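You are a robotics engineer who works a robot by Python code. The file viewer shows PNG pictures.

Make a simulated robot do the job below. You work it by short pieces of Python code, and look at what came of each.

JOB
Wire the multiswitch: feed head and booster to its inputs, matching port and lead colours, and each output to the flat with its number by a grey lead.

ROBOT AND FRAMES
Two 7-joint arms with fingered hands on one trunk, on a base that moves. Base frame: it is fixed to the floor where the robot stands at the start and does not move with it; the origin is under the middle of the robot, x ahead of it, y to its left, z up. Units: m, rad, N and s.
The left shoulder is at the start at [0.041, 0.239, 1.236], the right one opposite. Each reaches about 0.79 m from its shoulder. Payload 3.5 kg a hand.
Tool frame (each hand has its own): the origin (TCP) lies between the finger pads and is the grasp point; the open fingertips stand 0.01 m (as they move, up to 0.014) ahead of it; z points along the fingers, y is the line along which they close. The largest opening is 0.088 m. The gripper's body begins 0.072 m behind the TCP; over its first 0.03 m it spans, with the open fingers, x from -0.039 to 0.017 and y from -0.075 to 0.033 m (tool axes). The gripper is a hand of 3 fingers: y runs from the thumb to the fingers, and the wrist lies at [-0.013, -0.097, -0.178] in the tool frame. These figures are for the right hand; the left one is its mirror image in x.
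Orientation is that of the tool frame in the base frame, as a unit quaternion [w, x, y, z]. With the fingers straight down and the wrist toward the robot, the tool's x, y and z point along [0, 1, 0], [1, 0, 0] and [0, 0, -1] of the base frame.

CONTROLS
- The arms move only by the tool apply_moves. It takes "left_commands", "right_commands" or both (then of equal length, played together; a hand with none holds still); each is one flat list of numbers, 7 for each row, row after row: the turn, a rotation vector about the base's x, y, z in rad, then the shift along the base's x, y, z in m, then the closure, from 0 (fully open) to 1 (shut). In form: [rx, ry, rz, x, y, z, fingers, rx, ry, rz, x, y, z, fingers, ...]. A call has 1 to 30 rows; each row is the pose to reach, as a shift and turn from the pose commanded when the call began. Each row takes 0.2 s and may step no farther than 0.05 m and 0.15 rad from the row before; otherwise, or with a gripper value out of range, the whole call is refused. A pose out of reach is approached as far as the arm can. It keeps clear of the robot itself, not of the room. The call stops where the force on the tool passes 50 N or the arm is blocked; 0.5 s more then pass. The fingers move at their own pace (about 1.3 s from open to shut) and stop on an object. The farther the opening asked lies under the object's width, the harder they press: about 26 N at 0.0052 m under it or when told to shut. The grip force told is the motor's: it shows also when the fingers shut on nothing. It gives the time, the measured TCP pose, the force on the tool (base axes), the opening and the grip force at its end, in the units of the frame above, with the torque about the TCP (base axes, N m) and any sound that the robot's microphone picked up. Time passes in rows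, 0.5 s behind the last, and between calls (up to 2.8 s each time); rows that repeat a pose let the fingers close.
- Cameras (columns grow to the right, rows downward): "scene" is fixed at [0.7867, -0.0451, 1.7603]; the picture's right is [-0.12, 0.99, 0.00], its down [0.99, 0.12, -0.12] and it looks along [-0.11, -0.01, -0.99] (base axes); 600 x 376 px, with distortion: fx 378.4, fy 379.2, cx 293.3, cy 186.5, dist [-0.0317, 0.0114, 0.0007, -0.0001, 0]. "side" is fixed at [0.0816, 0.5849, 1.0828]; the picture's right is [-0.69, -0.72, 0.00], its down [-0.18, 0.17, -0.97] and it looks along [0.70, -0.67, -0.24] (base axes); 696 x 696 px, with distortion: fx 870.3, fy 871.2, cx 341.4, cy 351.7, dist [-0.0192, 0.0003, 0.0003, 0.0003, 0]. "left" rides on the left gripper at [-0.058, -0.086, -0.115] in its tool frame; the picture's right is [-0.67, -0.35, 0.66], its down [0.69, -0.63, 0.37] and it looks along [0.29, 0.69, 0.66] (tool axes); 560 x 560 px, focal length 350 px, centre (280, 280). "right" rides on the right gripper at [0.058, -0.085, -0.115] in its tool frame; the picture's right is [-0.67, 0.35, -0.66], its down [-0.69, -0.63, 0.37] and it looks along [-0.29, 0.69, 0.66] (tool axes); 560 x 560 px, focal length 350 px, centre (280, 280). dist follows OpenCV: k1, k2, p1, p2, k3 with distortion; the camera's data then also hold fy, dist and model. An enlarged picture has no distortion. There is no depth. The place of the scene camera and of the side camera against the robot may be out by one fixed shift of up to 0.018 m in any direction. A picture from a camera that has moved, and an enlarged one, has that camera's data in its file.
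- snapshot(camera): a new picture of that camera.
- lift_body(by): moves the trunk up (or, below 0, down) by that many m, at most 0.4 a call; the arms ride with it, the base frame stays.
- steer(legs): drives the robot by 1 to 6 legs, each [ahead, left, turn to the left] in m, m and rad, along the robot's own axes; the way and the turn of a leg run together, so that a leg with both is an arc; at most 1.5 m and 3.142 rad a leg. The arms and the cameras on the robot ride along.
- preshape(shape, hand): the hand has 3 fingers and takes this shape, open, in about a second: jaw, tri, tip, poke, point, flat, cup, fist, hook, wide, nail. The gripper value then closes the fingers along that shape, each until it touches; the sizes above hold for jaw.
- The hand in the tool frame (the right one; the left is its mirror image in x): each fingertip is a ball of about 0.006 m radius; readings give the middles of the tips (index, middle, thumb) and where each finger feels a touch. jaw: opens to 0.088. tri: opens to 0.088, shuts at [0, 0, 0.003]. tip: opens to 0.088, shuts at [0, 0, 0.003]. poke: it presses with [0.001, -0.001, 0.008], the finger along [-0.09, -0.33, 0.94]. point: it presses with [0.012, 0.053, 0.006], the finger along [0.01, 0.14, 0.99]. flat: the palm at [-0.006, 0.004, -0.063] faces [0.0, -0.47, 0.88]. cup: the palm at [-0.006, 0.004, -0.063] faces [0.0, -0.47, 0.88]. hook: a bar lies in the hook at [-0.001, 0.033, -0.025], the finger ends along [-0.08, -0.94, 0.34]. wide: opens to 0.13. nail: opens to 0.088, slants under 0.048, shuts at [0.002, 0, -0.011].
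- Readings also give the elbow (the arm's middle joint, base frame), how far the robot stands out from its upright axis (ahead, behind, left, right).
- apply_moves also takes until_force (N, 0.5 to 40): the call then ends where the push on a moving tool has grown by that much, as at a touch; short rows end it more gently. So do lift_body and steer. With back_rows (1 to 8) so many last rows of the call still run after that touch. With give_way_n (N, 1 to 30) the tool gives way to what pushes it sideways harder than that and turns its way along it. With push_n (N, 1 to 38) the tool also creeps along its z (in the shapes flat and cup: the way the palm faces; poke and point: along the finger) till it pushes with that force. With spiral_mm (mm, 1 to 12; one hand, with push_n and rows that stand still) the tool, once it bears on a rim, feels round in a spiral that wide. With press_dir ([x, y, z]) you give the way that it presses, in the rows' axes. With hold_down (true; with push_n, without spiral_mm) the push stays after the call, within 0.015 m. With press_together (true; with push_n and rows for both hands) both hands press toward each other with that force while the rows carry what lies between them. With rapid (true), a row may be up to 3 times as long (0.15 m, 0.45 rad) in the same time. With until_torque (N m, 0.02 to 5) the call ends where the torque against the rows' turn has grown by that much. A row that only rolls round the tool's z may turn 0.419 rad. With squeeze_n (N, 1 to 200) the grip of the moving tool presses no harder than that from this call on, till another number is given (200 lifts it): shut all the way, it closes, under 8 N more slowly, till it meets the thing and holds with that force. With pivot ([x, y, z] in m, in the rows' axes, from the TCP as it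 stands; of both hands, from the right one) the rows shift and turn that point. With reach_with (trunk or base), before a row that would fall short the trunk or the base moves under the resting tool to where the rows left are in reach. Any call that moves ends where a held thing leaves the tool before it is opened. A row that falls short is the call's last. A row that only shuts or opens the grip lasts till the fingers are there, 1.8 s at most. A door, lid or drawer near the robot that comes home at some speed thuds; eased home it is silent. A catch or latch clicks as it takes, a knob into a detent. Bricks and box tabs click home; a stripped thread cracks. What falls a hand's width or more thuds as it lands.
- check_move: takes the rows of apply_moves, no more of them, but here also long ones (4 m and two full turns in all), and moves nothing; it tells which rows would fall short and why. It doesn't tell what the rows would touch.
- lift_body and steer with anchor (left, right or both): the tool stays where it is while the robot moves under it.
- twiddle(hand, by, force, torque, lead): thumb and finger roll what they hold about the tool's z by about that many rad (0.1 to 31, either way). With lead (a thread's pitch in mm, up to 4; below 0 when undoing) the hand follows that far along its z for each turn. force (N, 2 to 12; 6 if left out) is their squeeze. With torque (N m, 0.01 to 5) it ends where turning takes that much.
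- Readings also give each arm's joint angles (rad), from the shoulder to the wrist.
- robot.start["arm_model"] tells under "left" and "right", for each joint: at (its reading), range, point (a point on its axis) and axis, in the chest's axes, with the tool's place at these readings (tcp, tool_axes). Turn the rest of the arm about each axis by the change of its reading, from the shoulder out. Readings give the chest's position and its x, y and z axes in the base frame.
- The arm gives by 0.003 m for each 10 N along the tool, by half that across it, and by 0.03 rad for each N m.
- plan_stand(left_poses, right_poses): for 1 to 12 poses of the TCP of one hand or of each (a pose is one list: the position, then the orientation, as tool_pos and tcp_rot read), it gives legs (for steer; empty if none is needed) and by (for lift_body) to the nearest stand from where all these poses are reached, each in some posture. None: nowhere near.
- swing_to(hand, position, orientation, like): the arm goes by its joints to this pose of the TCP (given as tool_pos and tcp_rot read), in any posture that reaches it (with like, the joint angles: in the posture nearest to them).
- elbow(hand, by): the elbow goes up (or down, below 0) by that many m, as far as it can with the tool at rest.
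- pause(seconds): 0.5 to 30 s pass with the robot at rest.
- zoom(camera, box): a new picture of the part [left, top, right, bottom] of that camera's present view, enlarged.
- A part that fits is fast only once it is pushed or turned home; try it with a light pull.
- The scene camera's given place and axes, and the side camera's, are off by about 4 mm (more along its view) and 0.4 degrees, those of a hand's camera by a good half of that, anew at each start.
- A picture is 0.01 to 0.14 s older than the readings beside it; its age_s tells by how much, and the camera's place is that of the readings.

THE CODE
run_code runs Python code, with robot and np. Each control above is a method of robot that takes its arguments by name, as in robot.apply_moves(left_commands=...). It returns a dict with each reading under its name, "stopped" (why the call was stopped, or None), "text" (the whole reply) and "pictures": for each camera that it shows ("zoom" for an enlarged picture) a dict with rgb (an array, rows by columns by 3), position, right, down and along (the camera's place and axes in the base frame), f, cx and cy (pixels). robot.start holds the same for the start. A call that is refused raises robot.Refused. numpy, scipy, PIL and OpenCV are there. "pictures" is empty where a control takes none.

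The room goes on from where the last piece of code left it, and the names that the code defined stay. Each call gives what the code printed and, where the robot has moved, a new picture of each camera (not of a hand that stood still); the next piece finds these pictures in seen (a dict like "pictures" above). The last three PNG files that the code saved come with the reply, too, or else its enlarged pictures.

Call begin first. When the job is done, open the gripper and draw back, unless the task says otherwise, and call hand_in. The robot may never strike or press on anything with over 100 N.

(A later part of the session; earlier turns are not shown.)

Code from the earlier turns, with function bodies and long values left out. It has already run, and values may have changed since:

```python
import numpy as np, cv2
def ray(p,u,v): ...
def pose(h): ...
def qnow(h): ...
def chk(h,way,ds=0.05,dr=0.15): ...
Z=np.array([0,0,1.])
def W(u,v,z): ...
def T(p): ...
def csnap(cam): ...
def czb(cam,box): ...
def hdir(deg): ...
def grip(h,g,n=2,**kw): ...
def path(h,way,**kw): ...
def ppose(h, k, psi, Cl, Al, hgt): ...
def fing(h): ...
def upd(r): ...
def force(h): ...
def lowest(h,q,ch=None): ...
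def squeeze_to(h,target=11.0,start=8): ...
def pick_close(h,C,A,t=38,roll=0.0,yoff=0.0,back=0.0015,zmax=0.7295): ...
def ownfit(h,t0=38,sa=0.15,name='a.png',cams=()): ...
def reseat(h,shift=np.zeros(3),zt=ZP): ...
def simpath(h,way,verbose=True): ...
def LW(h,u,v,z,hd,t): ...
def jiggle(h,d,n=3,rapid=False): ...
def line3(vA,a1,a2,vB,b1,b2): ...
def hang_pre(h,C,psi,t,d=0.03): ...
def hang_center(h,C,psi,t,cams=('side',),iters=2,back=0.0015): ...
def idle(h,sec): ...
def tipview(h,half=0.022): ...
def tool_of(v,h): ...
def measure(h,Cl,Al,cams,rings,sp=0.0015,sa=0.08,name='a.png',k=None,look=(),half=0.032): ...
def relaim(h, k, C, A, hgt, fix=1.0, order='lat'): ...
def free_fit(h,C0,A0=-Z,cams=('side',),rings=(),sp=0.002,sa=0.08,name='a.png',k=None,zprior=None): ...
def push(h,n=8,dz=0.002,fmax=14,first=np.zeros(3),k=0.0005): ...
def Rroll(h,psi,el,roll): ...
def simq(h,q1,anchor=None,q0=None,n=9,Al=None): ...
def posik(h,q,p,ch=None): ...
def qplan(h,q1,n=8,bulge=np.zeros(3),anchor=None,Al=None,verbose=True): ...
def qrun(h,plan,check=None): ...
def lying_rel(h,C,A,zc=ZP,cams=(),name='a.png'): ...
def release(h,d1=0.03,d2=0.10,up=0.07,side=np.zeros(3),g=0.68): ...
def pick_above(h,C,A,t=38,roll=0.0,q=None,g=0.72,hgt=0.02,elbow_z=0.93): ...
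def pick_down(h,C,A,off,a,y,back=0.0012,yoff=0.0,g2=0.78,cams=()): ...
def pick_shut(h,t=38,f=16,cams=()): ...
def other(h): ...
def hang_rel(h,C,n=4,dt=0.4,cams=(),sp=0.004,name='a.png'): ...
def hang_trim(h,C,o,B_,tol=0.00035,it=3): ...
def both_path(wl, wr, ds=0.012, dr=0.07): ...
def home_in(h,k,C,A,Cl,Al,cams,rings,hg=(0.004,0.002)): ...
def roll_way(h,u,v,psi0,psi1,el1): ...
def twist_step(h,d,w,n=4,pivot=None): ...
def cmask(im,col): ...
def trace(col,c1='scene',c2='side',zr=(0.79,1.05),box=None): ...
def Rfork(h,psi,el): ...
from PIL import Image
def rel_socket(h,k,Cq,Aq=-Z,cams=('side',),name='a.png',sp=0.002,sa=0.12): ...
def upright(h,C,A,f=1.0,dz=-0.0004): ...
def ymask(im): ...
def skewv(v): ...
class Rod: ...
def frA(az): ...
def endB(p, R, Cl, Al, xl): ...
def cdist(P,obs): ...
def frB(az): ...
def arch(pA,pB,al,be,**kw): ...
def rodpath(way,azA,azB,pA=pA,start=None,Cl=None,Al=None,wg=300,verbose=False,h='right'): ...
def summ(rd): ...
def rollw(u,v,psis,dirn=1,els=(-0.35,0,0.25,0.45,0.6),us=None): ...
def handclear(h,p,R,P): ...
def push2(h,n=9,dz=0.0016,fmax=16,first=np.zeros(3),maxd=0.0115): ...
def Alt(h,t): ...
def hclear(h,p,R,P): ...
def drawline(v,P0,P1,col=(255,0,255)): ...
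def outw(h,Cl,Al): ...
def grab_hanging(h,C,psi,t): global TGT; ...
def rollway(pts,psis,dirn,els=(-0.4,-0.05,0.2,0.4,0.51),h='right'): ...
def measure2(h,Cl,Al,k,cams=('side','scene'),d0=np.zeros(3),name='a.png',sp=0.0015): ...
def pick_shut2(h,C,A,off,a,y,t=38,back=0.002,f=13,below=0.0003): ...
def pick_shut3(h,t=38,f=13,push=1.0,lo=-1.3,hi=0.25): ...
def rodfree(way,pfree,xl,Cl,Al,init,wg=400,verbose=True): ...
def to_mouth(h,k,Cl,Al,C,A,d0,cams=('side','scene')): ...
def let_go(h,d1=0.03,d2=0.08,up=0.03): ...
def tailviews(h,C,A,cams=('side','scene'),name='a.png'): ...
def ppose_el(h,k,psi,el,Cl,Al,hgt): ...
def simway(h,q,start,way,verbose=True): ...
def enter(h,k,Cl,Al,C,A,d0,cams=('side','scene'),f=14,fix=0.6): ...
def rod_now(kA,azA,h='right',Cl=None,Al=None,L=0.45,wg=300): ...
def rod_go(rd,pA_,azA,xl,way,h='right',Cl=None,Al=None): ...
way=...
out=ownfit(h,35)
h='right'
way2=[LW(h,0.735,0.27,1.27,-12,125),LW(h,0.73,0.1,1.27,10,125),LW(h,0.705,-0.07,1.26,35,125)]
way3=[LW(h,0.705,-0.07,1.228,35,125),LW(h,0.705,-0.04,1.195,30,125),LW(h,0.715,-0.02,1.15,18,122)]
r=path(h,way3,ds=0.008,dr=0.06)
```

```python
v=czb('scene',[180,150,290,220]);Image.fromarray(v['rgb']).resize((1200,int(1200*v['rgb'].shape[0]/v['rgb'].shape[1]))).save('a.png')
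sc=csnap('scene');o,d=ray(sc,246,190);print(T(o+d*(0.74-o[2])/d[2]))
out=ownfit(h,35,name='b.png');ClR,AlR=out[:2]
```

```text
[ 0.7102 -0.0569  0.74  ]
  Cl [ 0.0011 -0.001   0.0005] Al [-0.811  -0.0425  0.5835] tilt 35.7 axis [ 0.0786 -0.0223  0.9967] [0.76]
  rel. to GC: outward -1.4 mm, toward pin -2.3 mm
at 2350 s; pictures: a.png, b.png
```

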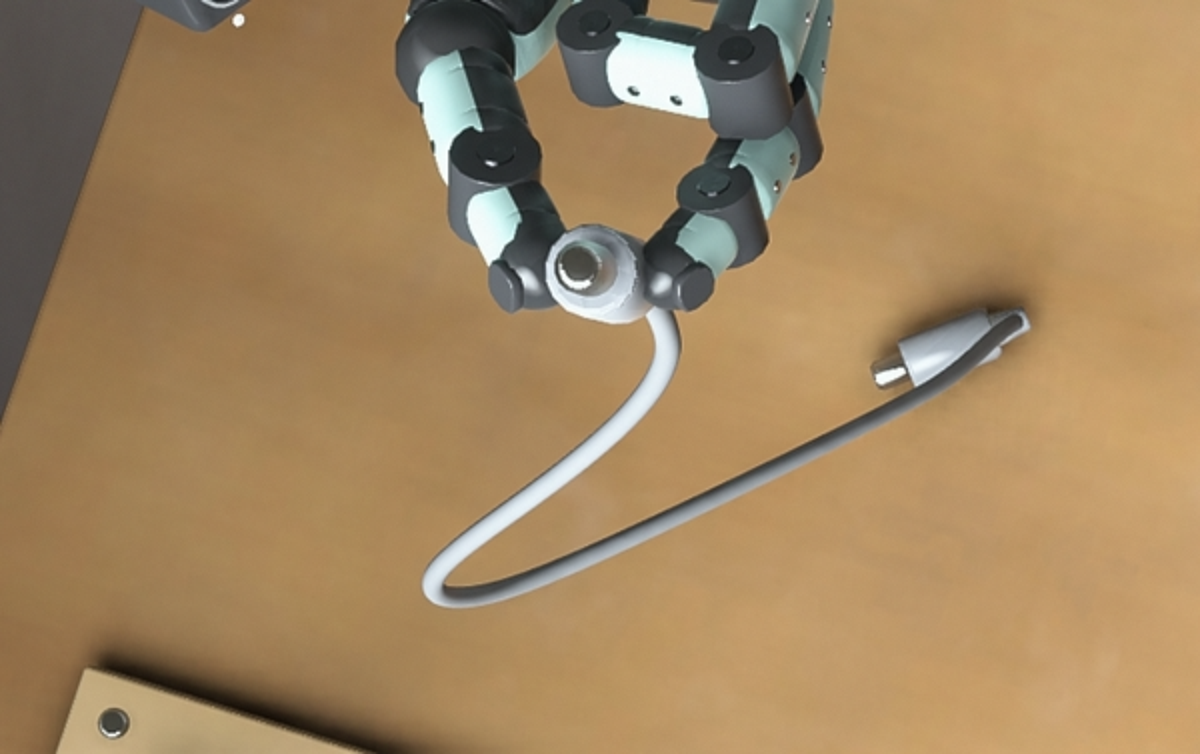

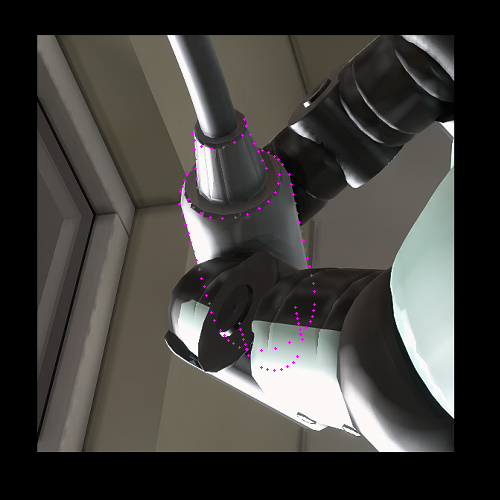

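```python
h='right';k='O4'
pts=[(0.74,0.0,1.11),(0.76,0.03,1.05),(0.775,0.045,0.99),(0.80,0.05,0.925),(0.835,0.03,0.87)]
wayB=rollway(pts,(0.0,0,0.15,0.4,0.6),-1,els=(-0.5,-0.05,0.25,0.5,0.6))
p1,R1=ppose(h,k,0.6,ClR,AlR,0.02)
simpath(h,wayB+[(p1,R1),ppose(h,k,0.6,ClR,AlR,-0.01)]);print(chk(h,wayB+[(p1,R1)])['text'][:200])
r=path(h,wayB[:2],ds=0.015,dr=0.1);print(r['stopped'],force(h),qnow(h));fing(h)
```

```text
[0.74 0.   1.11] [ 1.2   1.22 -1.43  2.32 -0.81 -1.13  0.71] err 0.0 clear 0.238 elbow [ 0.51 -0.36  1.13]
   [0.76 0.03 1.05] [ 1.74  1.09 -1.69  2.35  0.49 -1.2  -0.1 ] err 0.0 clear 0.289 elbow [ 0.56 -0.3   1.22]
   [0.78 0.04 0.99] [ 2.15  0.73 -2.04  2.06  1.29 -1.12 -0.98] err 0.0 clear 0.233 elbow [ 0.58 -0.18  1.31]
   [0.8  0.05 0.92] [ 2.15  0.4  -2.26  1.84  1.38 -1.27 -1.73] err 0.0 clear 0.118 elbow [ 0.6  -0.09  1.28]
   [0.83 0.03 0.87] [ 2.01  0.3  -2.51  1.75  0.88 -1.33 -1.96] err 0.0 clear 0.063 elbow [ 0.61 -0.07  1.23]
   [0.89 0.04 0.8 ] [ 1.77  0.18 -2.54  1.3   0.84 -1.15 -2.16] err 0.0 clear -0.006 elbow [ 0.61 -0.06  1.14]
   [0.89 0.04 0.77] [ 1.68  0.15 -2.54  1.19  0.82 -1.13 -2.18] err 0.0 clear -0.036 elbow [ 0.61 -0.06  1.11]
every row is in reach
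right fingertips at the last pose, as now bent (base frame): [[0.891, -0.132, 0.8], [0.843, -0.14, 0.825], [0.881, -0.114, 0.8]]
None [-0.5986 -0.6178 -0.1   ] [ 1.792  1.091 -1.719  2.365  0.51  -1.215 -0.079]
  t 2353.1 w 0.0074 f 9.4 tips [[0.0014, 0.01, 0.0038], [-0.0005, -0.01, 0.0023]] touch [[0.001, 0.0064, 0.0028], None, [0.0007, -0.0068, 0.0021]] F [-0.7, -0.5, -0.1]
at 2353 s; pictures: scene, right, side
```

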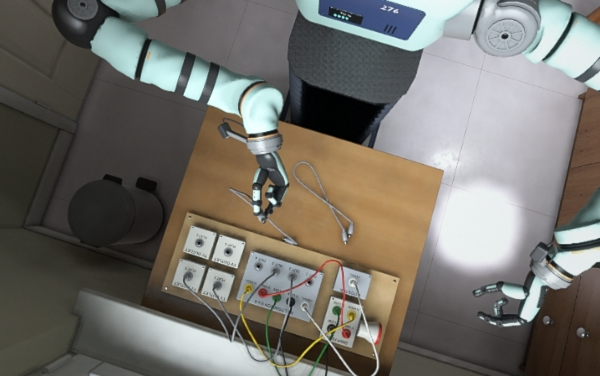

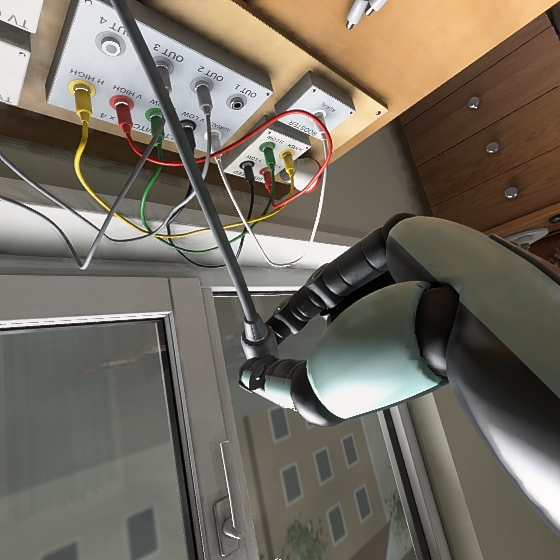

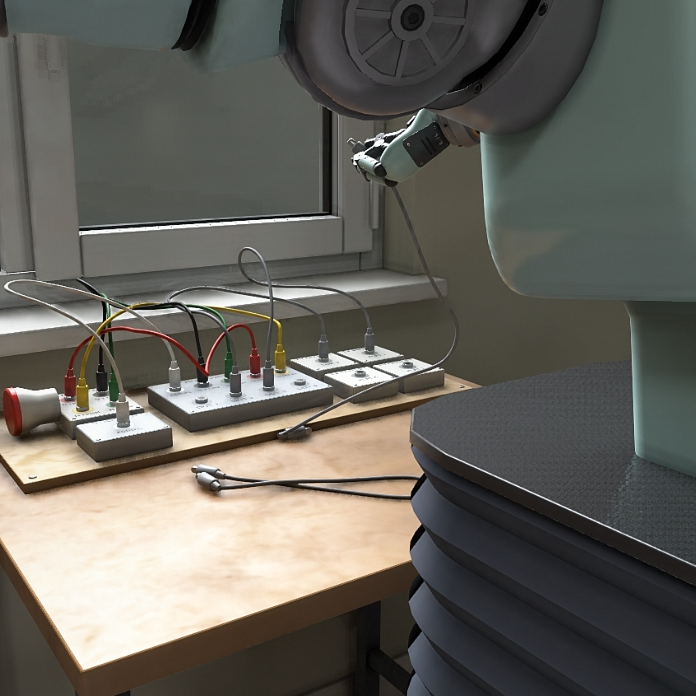

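```python
h='right'
r=path(h,wayB[2:3],ds=0.015,dr=0.1);print(r['stopped'],force(h),qnow(h));fing(h)
```

```text
None [ 0.5638 -0.3035 -0.6   ] [ 2.192  0.733 -2.066  2.073  1.293 -1.094 -0.963]
  t 2358.7 w 0.0081 f 10.2 tips [[-0.0003, 0.0096, 0.0035], [0.0007, -0.01, 0.0025]] touch [[0.0003, 0.0059, 0.0028], None, [0.0006, -0.007, 0.0032]] F [0.5, -0.4, -0.6]
at 2359 s; pictures: scene, right, side
```

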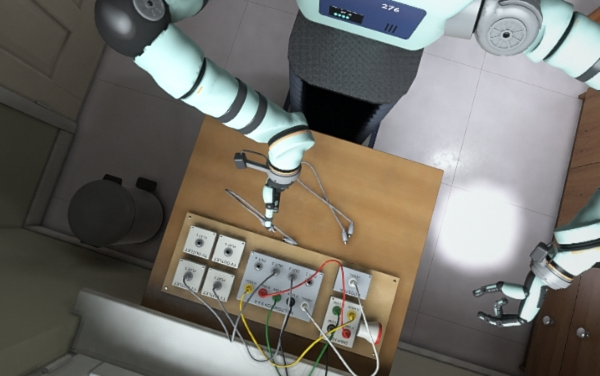

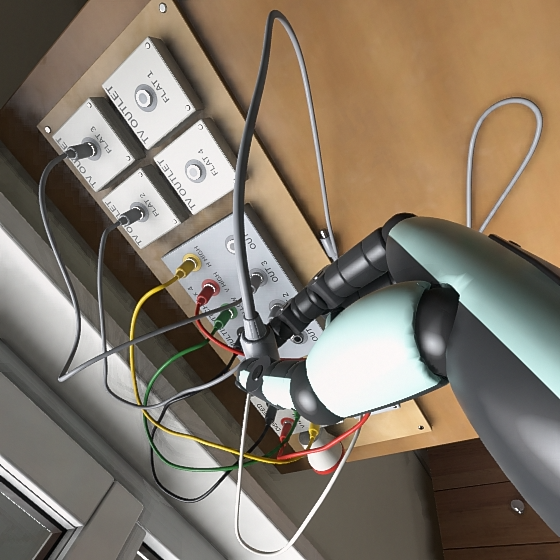

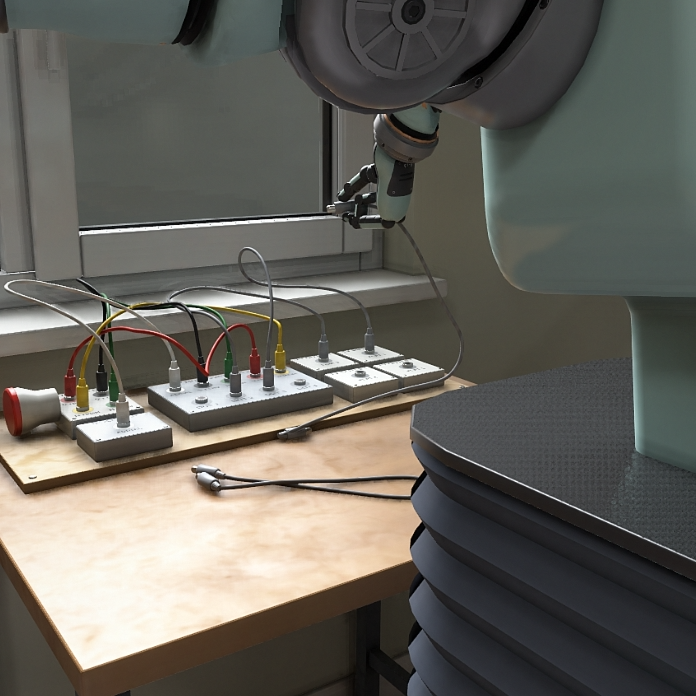

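```python
h='right';k='O4'
def RW(u,v,z,psi,el,roll): return (W(u,v,z),Rroll('right',psi,el,roll))
print(np.abs(RW(0,0,0,0.15,0.25,1.5)[1]-pose(h)[1]).max())
w=[RW(0.75,-0.04,1.08,0.2,0.25,1.5),RW(0.73,-0.13,1.10,0.45,0.25,1.5),RW(0.76,-0.13,1.04,0.8,0.3,1.2),RW(0.80,-0.08,0.96,0.9,0.45,0.7),RW(0.84,-0.01,0.88,0.8,0.6,0.1),ppose(h,k,0.7,ClR,AlR,0.02)]
simpath(h,w);print(chk(h,w)['text'][:200])
r=path(h,w[:2],ds=0.012,dr=0.08);print(r['stopped'],force(h),qnow(h));fing(h)
```

```text
0.0018138740108224194
   [ 0.75 -0.04  1.08] [ 2.41  1.16 -2.13  2.29  1.46 -1.02 -1.35] err 0.0 clear 0.323 elbow [ 0.5  -0.28  1.36]
   [ 0.73 -0.13  1.1 ] [ 2.47  1.67 -2.23  2.33  1.66 -0.89 -2.21] err 0.0001 clear 0.343 elbow [ 0.4  -0.38  1.3 ]
   [ 0.76 -0.13  1.04] [ 2.26  1.58 -2.27  2.2   1.46 -0.61 -2.81] err 0.0 clear 0.283 elbow [ 0.43 -0.38  1.29]
   [ 0.8  -0.08  0.96] [ 1.94  1.24 -2.14  2.11  0.72 -0.79 -2.48] err 0.0 clear 0.153 elbow [ 0.52 -0.33  1.26]
   [ 0.84 -0.01  0.88] [ 1.74  0.8  -2.13  1.85  0.5  -1.23 -2.42] err 0.0 clear 0.073 elbow [ 0.6  -0.23  1.19]
   [0.89 0.04 0.8 ] [ 1.57  0.44 -2.12  1.35  0.54 -1.22 -2.47] err 0.0 clear -0.006 elbow [ 0.62 -0.15  1.11]
every row is in reach
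right fingertips at the last pose, as now bent (base frame): [[0.889, -0.132, 0.799], [0.843, -0.145, 0.823], [0.878, -0.114, 0.799]]
None [-1.0197  0.0167 -0.5   ] [ 2.461  1.686 -2.203  2.34   1.667 -0.901 -2.204]
  t 2366.2 w 0.0094 f 10.1 tips [[-0.0003, 0.0096, 0.0035], [0.0001, -0.0102, 0.0022]] touch [[0.0021, 0.0056, 0.0025], None, [0.0, -0.007, 0.0019]] F [-1.0, 0.2, -0.5]
at 2366 s; pictures: scene, right, side
```

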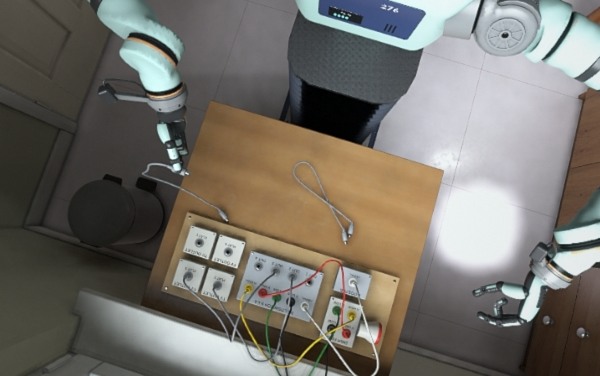

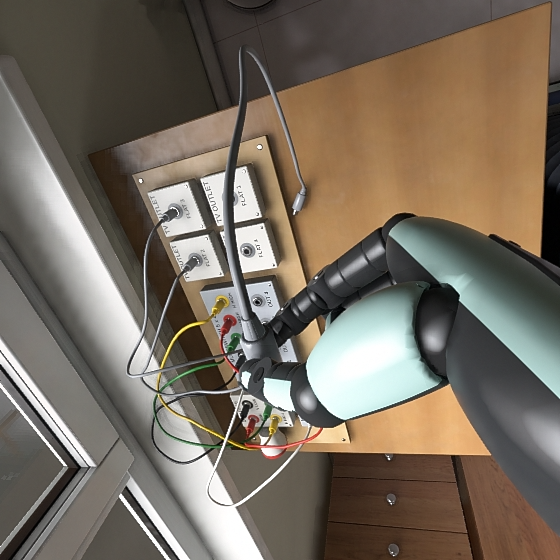

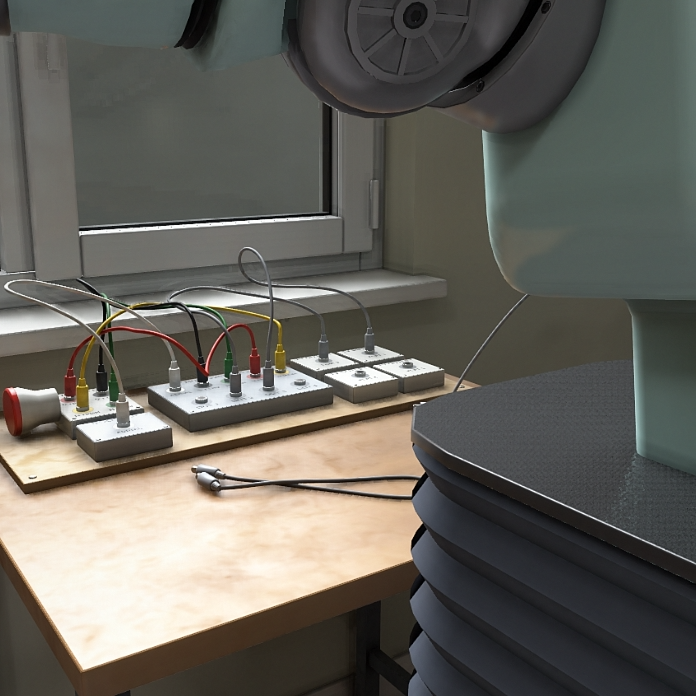

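```python
h='right'
w2=[RW(0.74,-0.13,1.08,0.75,0.3,1.25),RW(0.76,-0.11,1.02,0.95,0.35,0.95)]
simpath(h,w2)
r=path(h,w2,ds=0.012,dr=0.08);print(r['stopped'],force(h),qnow(h));fing(h)
```

```text
[ 0.74 -0.13  1.08] [ 2.37  1.67 -2.22  2.26  1.67 -0.79 -2.79] err 0.0 clear 0.323 elbow [ 0.4  -0.39  1.29]
   [ 0.76 -0.11  1.02] [ 2.14  1.53 -2.21  2.22  1.12 -0.59 -2.84] err 0.0 clear 0.263 elbow [ 0.45 -0.37  1.28]
None [-0.0527 -0.8229 -0.7   ] [ 2.07   1.56  -2.112  2.236  1.169 -0.639 -2.878]
  t 2371.6 w 0.0094 f 10.4 tips [[-0.0003, 0.0096, 0.0035], [0.0001, -0.0102, 0.0022]] touch [[0.0006, 0.0059, 0.0026], None, [0.0002, -0.0068, 0.0023]] F [-0.2, -0.8, -0.7]
at 2372 s; pictures: scene, right, side
```

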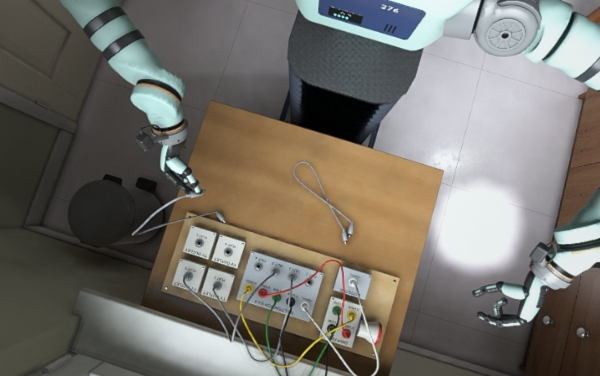

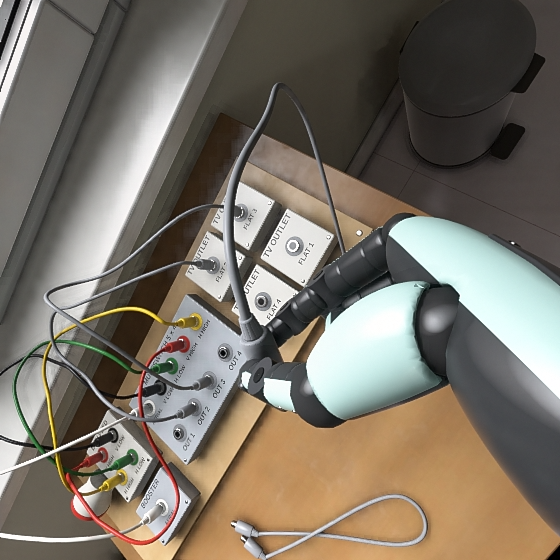

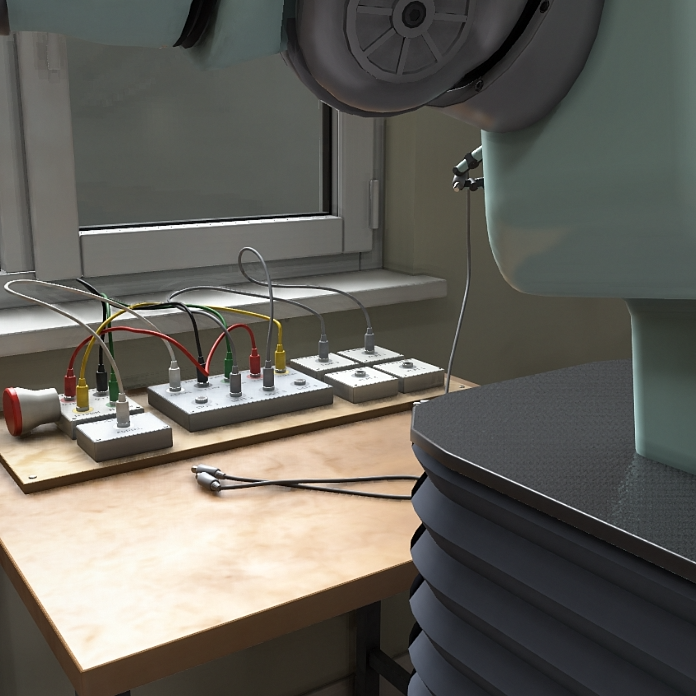

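```python
h='right'
w3=[RW(0.73,-0.08,1.10,0.8,0.3,1.2),RW(0.68,-0.05,1.17,0.7,0.25,1.3),RW(0.67,-0.05,1.19,0.7,0.25,1.3),RW(0.68,-0.05,1.10,0.8,0.3,1.2),RW(0.74,-0.05,1.02,0.95,0.35,0.95)]
simpath(h,w3);print(chk(h,w3)['text'][:300])
```

```text
[ 0.73 -0.08  1.1 ] [ 2.33  1.58 -2.06  2.32  1.63 -0.87 -2.64] err 0.0 clear 0.343 elbow [ 0.43 -0.37  1.31]
   [ 0.68 -0.05  1.17] [ 2.58  1.6  -1.98  2.43  1.9  -1.08 -2.33] err 0.0 clear 0.413 elbow [ 0.4  -0.37  1.33]
   [ 0.67 -0.05  1.19] [ 2.64  1.62 -1.96  2.42  2.   -1.14 -2.35] err 0.0 clear 0.433 elbow [ 0.39 -0.37  1.33]
   [ 0.68 -0.05  1.1 ] [ 2.84  1.39 -2.54  2.48  1.44 -0.65 -2.35] err 0.0019 clear 0.357 elbow [ 0.41 -0.33  1.38]
   [ 0.74 -0.05  1.02] [ 2.35  1.27 -2.41  2.32  0.82 -0.62 -2.28] err 0.0 clear 0.263 elbow [ 0.49 -0.32  1.33]
every row is in reach
right fingertips at the last pose, as now bent (base frame): [[0.722, -0.186, 1.012], [0.68, -0.21, 1.034], [0.717, -0.174, 1.028]]
at 2375 s; pictures: scene, side
```

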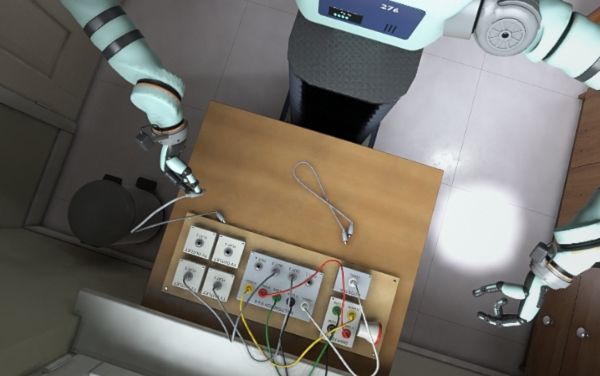

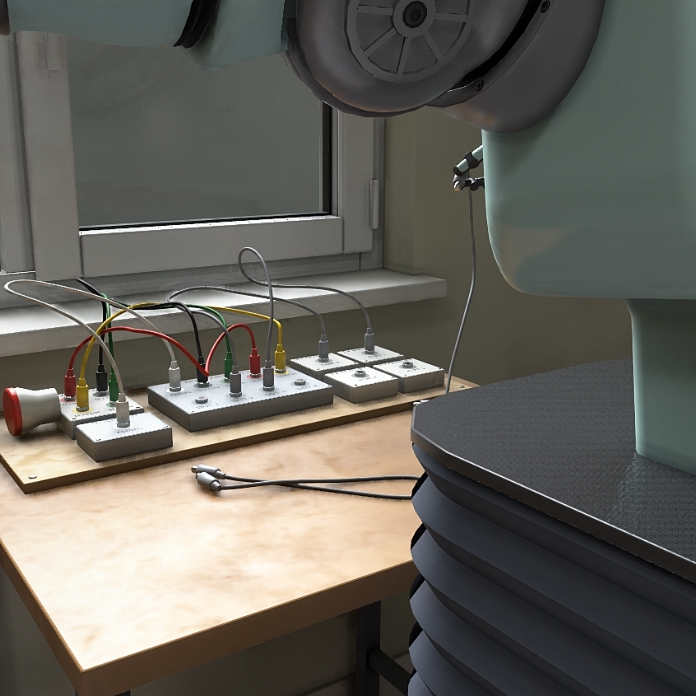

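```python
h='right'
r=path(h,w3[:2],ds=0.01,dr=0.08);print(r['stopped'],force(h),qnow(h));upd(robot.pause(seconds=0.7));fing(h)
v=czb('scene',[140,130,290,224]);Image.fromarray(v['rgb']).resize((1200,int(1200*v['rgb'].shape[0]/v['rgb'].shape[1]))).save('a.png')
```

```text
None [-0.3047  0.5542  0.    ] [ 2.585  1.613 -1.963  2.438  1.922 -1.105 -2.332]
  t 2382.8 w 0.0114 f 9.8 tips [[0.0019, 0.0093, 0.0029], [0.0002, -0.0117, 0.0016]] touch [[0.0025, 0.0053, 0.0033], None, [0.0004, -0.0082, 0.0023]] F [0.26, -0.22, 0.18]
at 2383 s; pictures: scene, right, side, a.png
```

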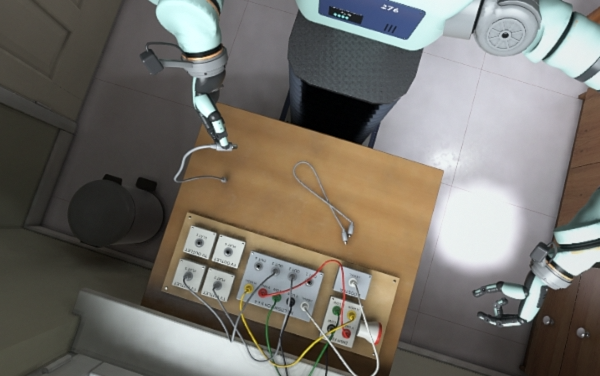

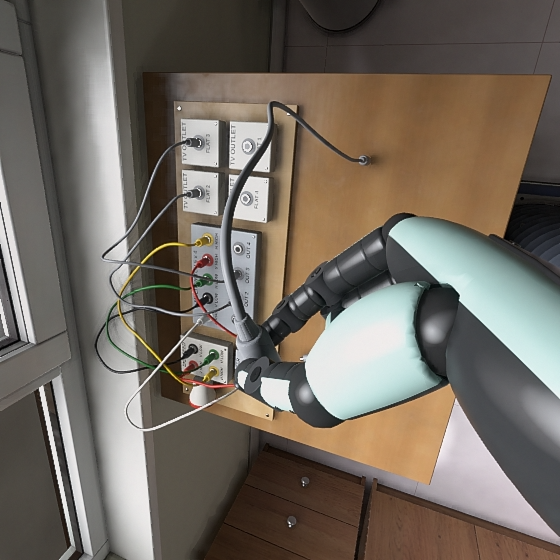

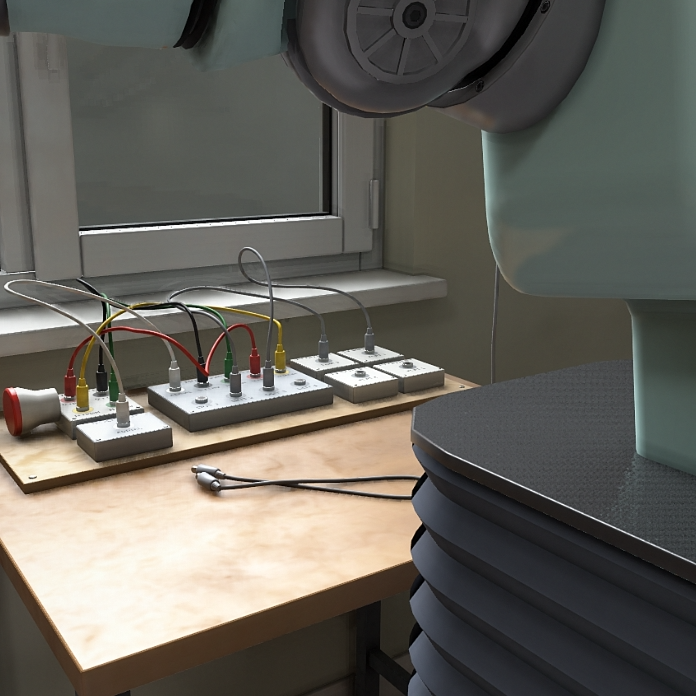

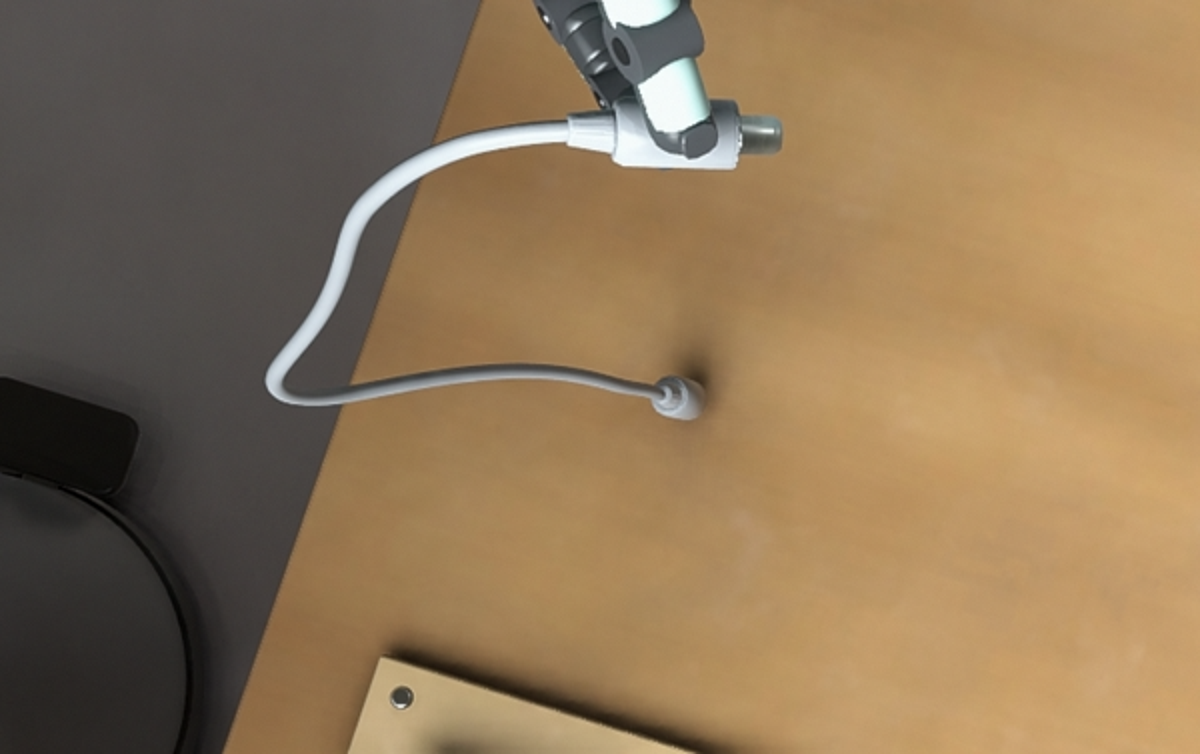

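```python
h='right'
w4=[RW(0.685,-0.047,1.145,0.72,0.25,1.3),RW(0.72,-0.02,1.10,0.8,0.3,1.2),RW(0.77,0.0,1.02,0.9,0.38,0.9),RW(0.82,0.01,0.94,0.85,0.5,0.5),RW(0.85,0.01,0.87,0.8,0.6,0.1)]
simpath(h,w4)
r=path(h,w4[:2],ds=0.008,dr=0.08);r=path(h,w4[2:3],ds=0.012,dr=0.08);print(r['stopped'],force(h),qnow(h));fing(h)
```

```text
[ 0.68 -0.05  1.14] [ 2.5   1.58 -1.99  2.45  1.77 -1.01 -2.32] err 0.0 clear 0.388 elbow [ 0.41 -0.37  1.32]
   [ 0.72 -0.02  1.1 ] [ 2.35  1.38 -2.01  2.36  1.54 -0.9  -2.33] err 0.0 clear 0.343 elbow [ 0.46 -0.33  1.33]
   [ 0.77 -0.    1.02] [ 2.1   1.15 -2.03  2.21  1.08 -0.9  -2.33] err 0.0 clear 0.263 elbow [ 0.53 -0.29  1.3 ]
   [0.82 0.01 0.94] [ 1.92  0.88 -2.08  1.99  0.78 -1.1  -2.31] err 0.0 clear 0.133 elbow [ 0.59 -0.24  1.24]
   [0.85 0.01 0.87] [ 1.77  0.69 -2.18  1.76  0.53 -1.21 -2.37] err 0.0 clear 0.063 elbow [ 0.61 -0.2   1.19]
None [-0.5902 -0.108   0.    ] [ 2.107  1.157 -2.037  2.215  1.079 -0.899 -2.337]
  t 2391.4 w 0.0099 f 10.0 tips [[0.0009, 0.0088, 0.0036], [0.0006, -0.0119, 0.0026]] touch [[0.0011, 0.0066, 0.0035], None, [0.0009, -0.0087, 0.0025]] F [-0.6, 0.0, 0.0]
at 2391 s; pictures: scene, right, side
```

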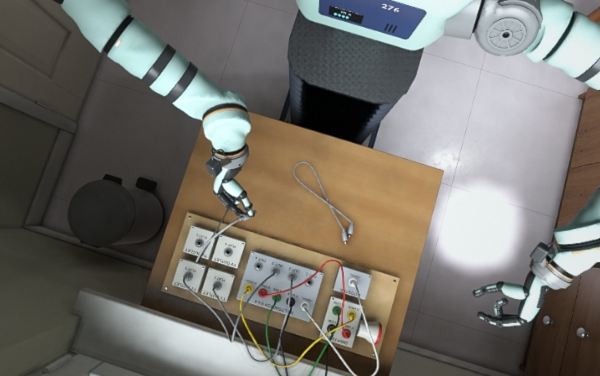

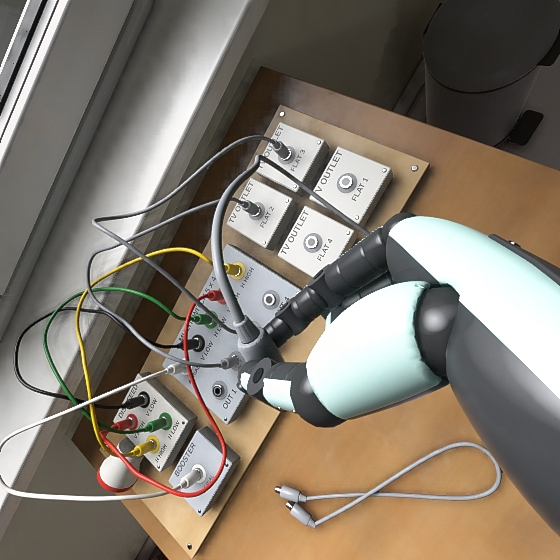

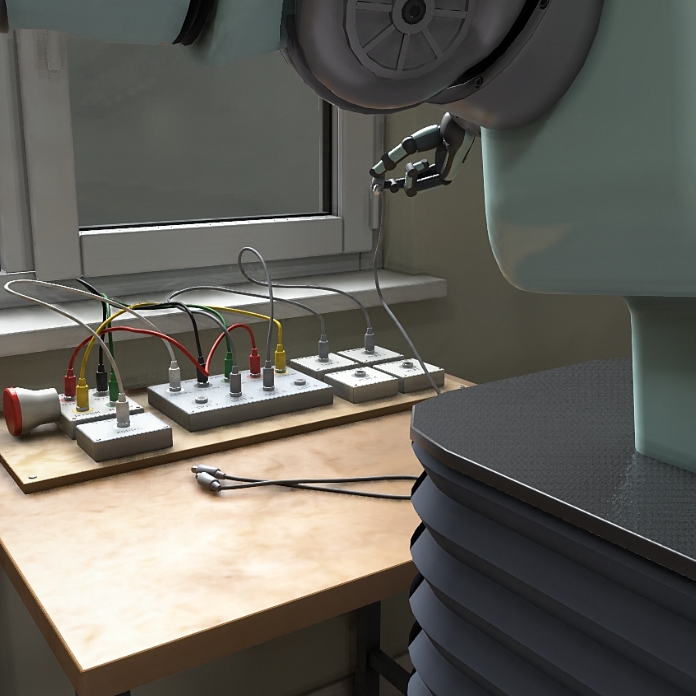

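```python
h='right';k='O4'
r=path(h,w4[3:],ds=0.015,dr=0.1);print(r['stopped'],force(h),qnow(h));fing(h)
out=ownfit(h,35,name='b.png');ClR,AlR=out[:2]
p1,R1=ppose(h,k,0.7,ClR,AlR,0.02)
w=[(p1-0.012*hdir(40)+0.02*Z,R1),(p1,R1)]
simpath(h,w)
r=path(h,w,ds=0.015,dr=0.1);print(r['stopped'],force(h),qnow(h));upd(robot.pause(seconds=0.5))
ClR,AlR,C,A,d0=measure2(h,ClR,AlR,k)
```

```text
None [ 0.5902  0.108  -1.1   ] [ 1.761  0.702 -2.173  1.784  0.527 -1.227 -2.36 ]
  t 2397.5 w 0.0093 f 9.7 tips [[0.0, 0.0097, 0.0034], [-0.0005, -0.0112, 0.0021]] touch [[-0.0006, 0.0073, 0.003], None, [0.0007, -0.0072, 0.0016]] F [0.6, 0.0, -1.1]
  Cl [-0.0008  0.      0.0012] Al [-0.9803 -0.0281  0.1953] tilt 11.3 axis [-0.3588 -0.1844 -0.915 ] [0.73]
  rel. to GC: outward -1.9 mm, toward pin 0.4 mm
   [0.88 0.03 0.82] [ 1.4   0.49 -2.07  1.35  0.15 -1.49 -1.97] err 0.0 clear 0.016 elbow [ 0.6  -0.17  1.06]
   [0.89 0.04 0.8 ] [ 1.37  0.41 -2.09  1.21  0.13 -1.42 -1.95] err 0.0 clear -0.004 elbow [ 0.6  -0.15  1.05]
off by 0.0045 0.008
None [-0.5002 -0.5998  0.6   ] [ 1.37   0.424 -2.077  1.248  0.136 -1.456 -1.967]
  Cl [ 0.0004 -0.0003  0.0018] tilt 16.1 outw -1.1 pin -0.7 [0.47] axis(hand) [-0.0057  0.1306 -0.9914] | fixed cams: shift [-0.6  0.9  1.3] axis [-0.0121  0.1198 -0.9927] [0.53, 0.4]
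  tip - socket (mm) [-3.4  6.2 21.9]
at 2400 s; pictures: scene, right, side, b.png, a.png
```

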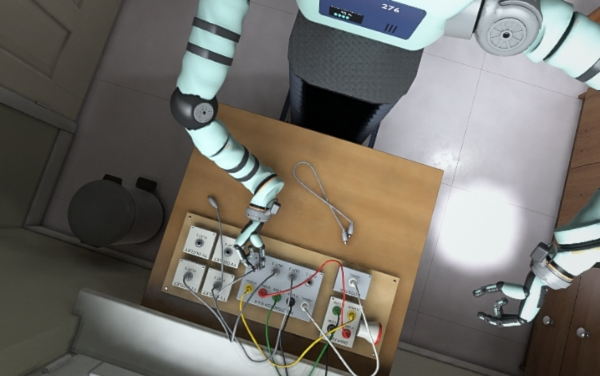

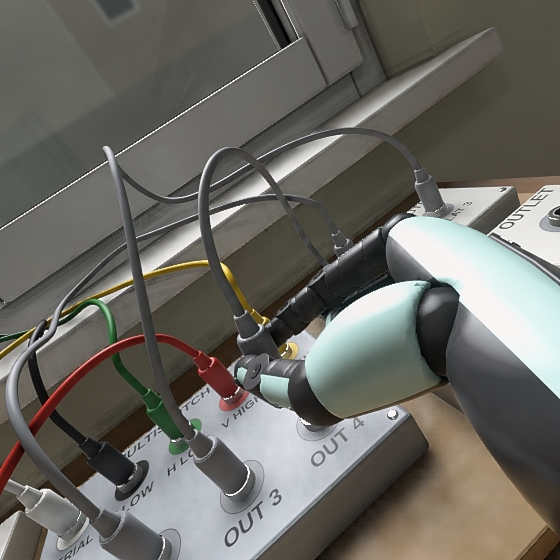

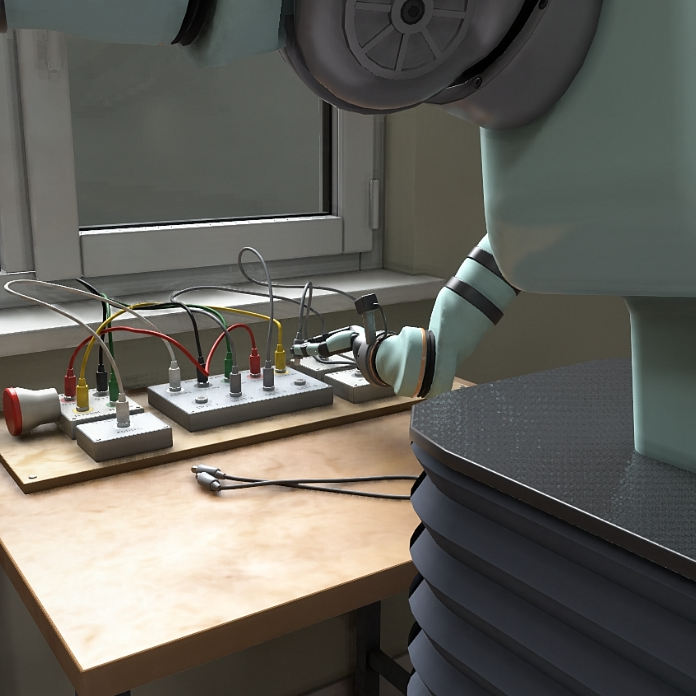

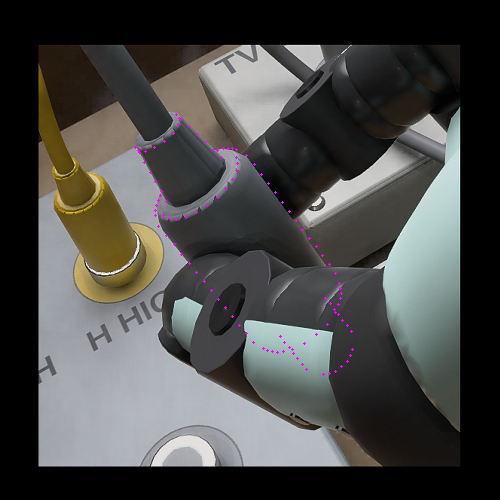

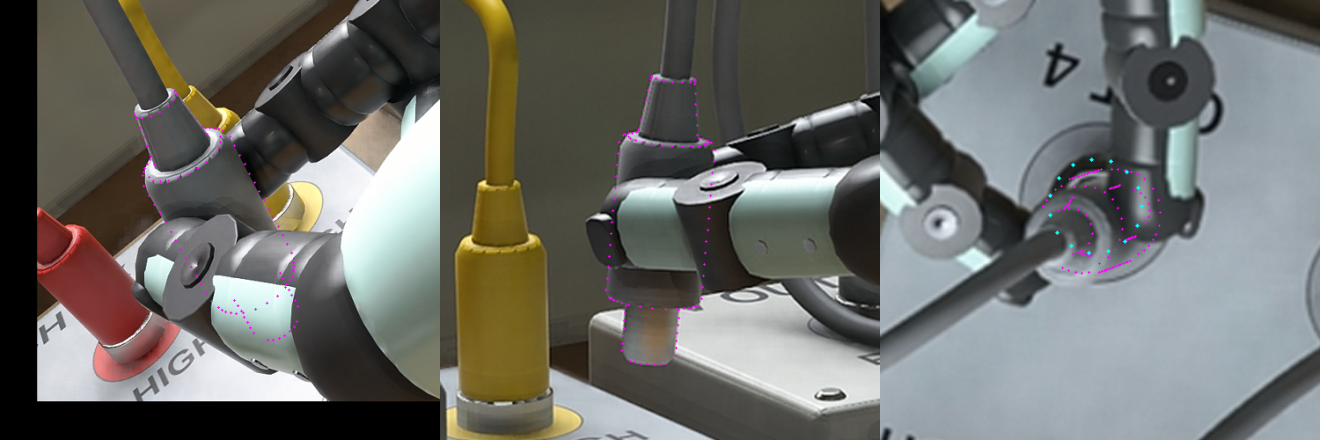

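```python
h='right';k='O4'
relaim(h,k,C,A,0.010,fix=1.1);upd(robot.pause(seconds=0.5))
ClR,AlR,C,A,d0=measure2(h,ClR,AlR,k,d0=d0);print('hand el',np.degrees(np.arcsin(-pose(h)[1][2,2])))
```

```text
moved [  3.1  -3.5 -11.6] F [-0.4  0.5 -0.4] None
  Cl [-0.0001 -0.0006  0.0016] tilt 16.8 outw -1.4 pin -0.3 [0.48] axis(hand) [ 0.0817 -0.0667 -0.9944] | fixed cams: shift [ 1.6  1.4 -0.6] axis [ 0.0607 -0.0782 -0.9951] [0.58, 0.59]
  tip - socket (mm) [ 3.8 -3.2  8. ]
hand el 15.471140844817166
at 2402 s; pictures: scene, right, side, a.png
```

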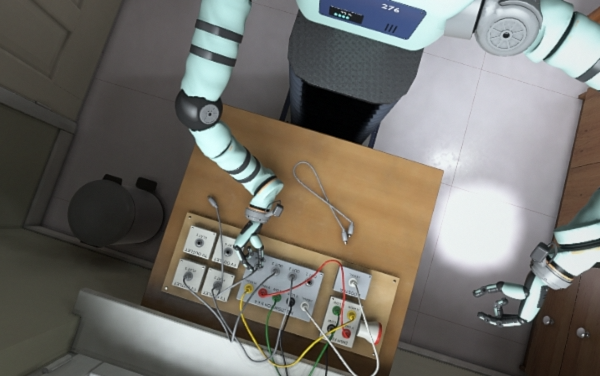

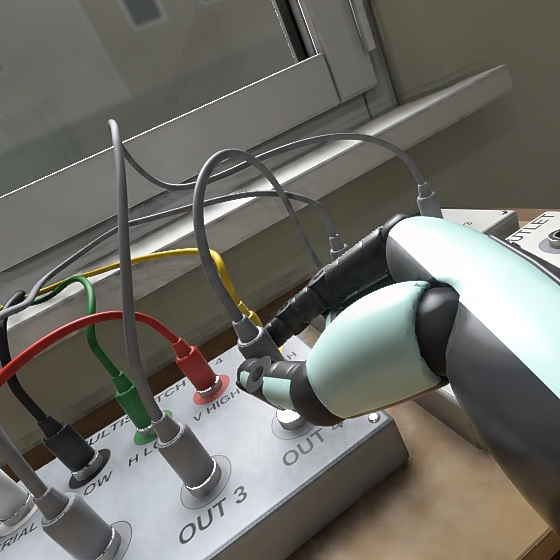

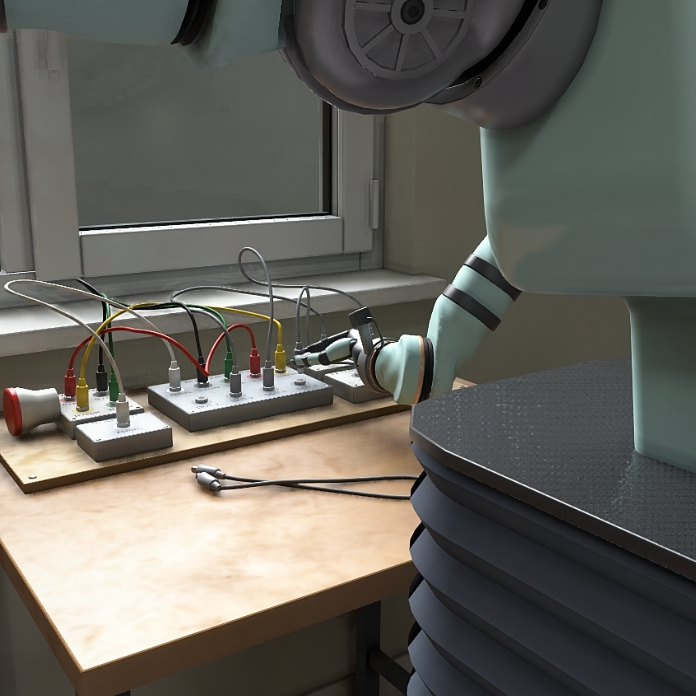

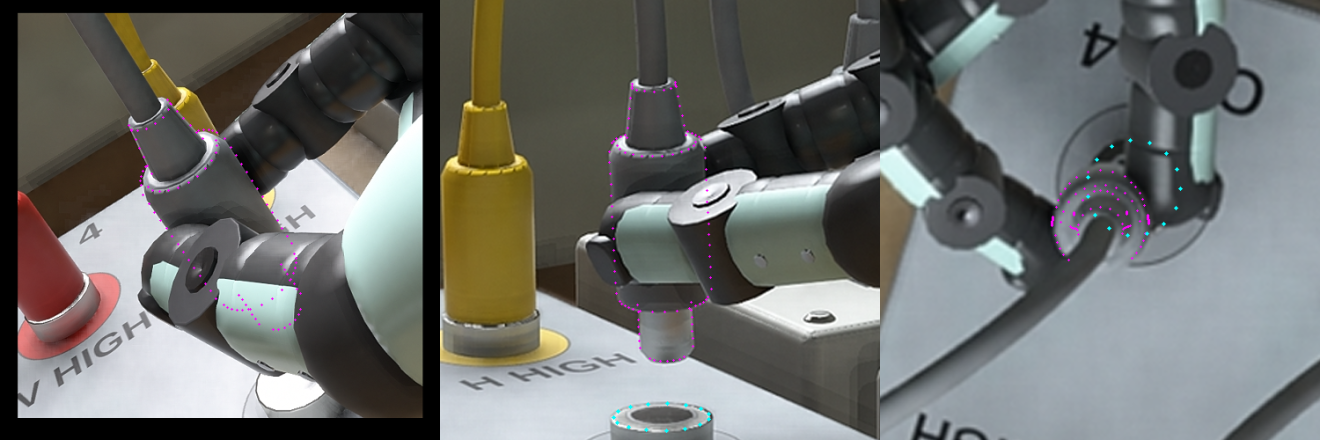

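```python
ClR,AlR,C,A,d0=enter(h,k,ClR,AlR,C,A,d0,f=14,fix=0.55);print(qnow(h))
```

```text
moved [-3.1  2.3 -5. ] F [ 0.  -0.1 -0.2] None
  Cl [-0.0004 -0.0002  0.0019] tilt 16.5 outw -1.1 pin 0.1 [0.48] axis(hand) [ 0.0506 -0.0328 -0.9982] | fixed cams: shift [ 1.8  1.2 -0.6] axis [ 0.0542 -0.0427 -0.9976] [0.56, 0.59]
  tip - socket (mm) [-0.1  1.4  3.1]
  Cl [-0.0004  0.0003  0.003 ] tilt 17.9 outw -0.2 pin 0.4 [0.48] axis(hand) [ 0.0816 -0.0291 -0.9962] | fixed cams: shift [ 1.2  0.  -0. ] axis [ 0.0786 -0.0623 -0.995 ] [0.56, 0.55]
  tip - socket (mm) [ 2.8 -2.   1.8]
  Cl [-0.0002  0.      0.0027] tilt 17.9 outw -0.4 pin 0.1 [0.49] axis(hand) [ 0.0792 -0.0304 -0.9964] | fixed cams: shift [ 2.2 -0.6  0.6] axis [ 0.0883 -0.0682 -0.9938] [0.56, 0.56]
  tip - socket (mm) [ 1.4 -0.2  2.5]
  F [ 0.3 -0.2  0.6] 6.5
  Cl [-0.0014  0.0001  0.003 ] tilt 17.5 outw -0.4 pin 1.4 [0.53] axis(hand) [ 0.1013 -0.0657 -0.9927] | fixed cams: shift [1.9 0.3 0.9] axis [ 0.0754 -0.0704 -0.9947] [0.61, 0.48]
  tip - socket (mm) [-0.2 -0.2 -1. ]
[ 1.353  0.386 -2.105  1.185  0.15  -1.426 -2.037]
at 2406 s; pictures: scene, right, side, b.png, a.png
```

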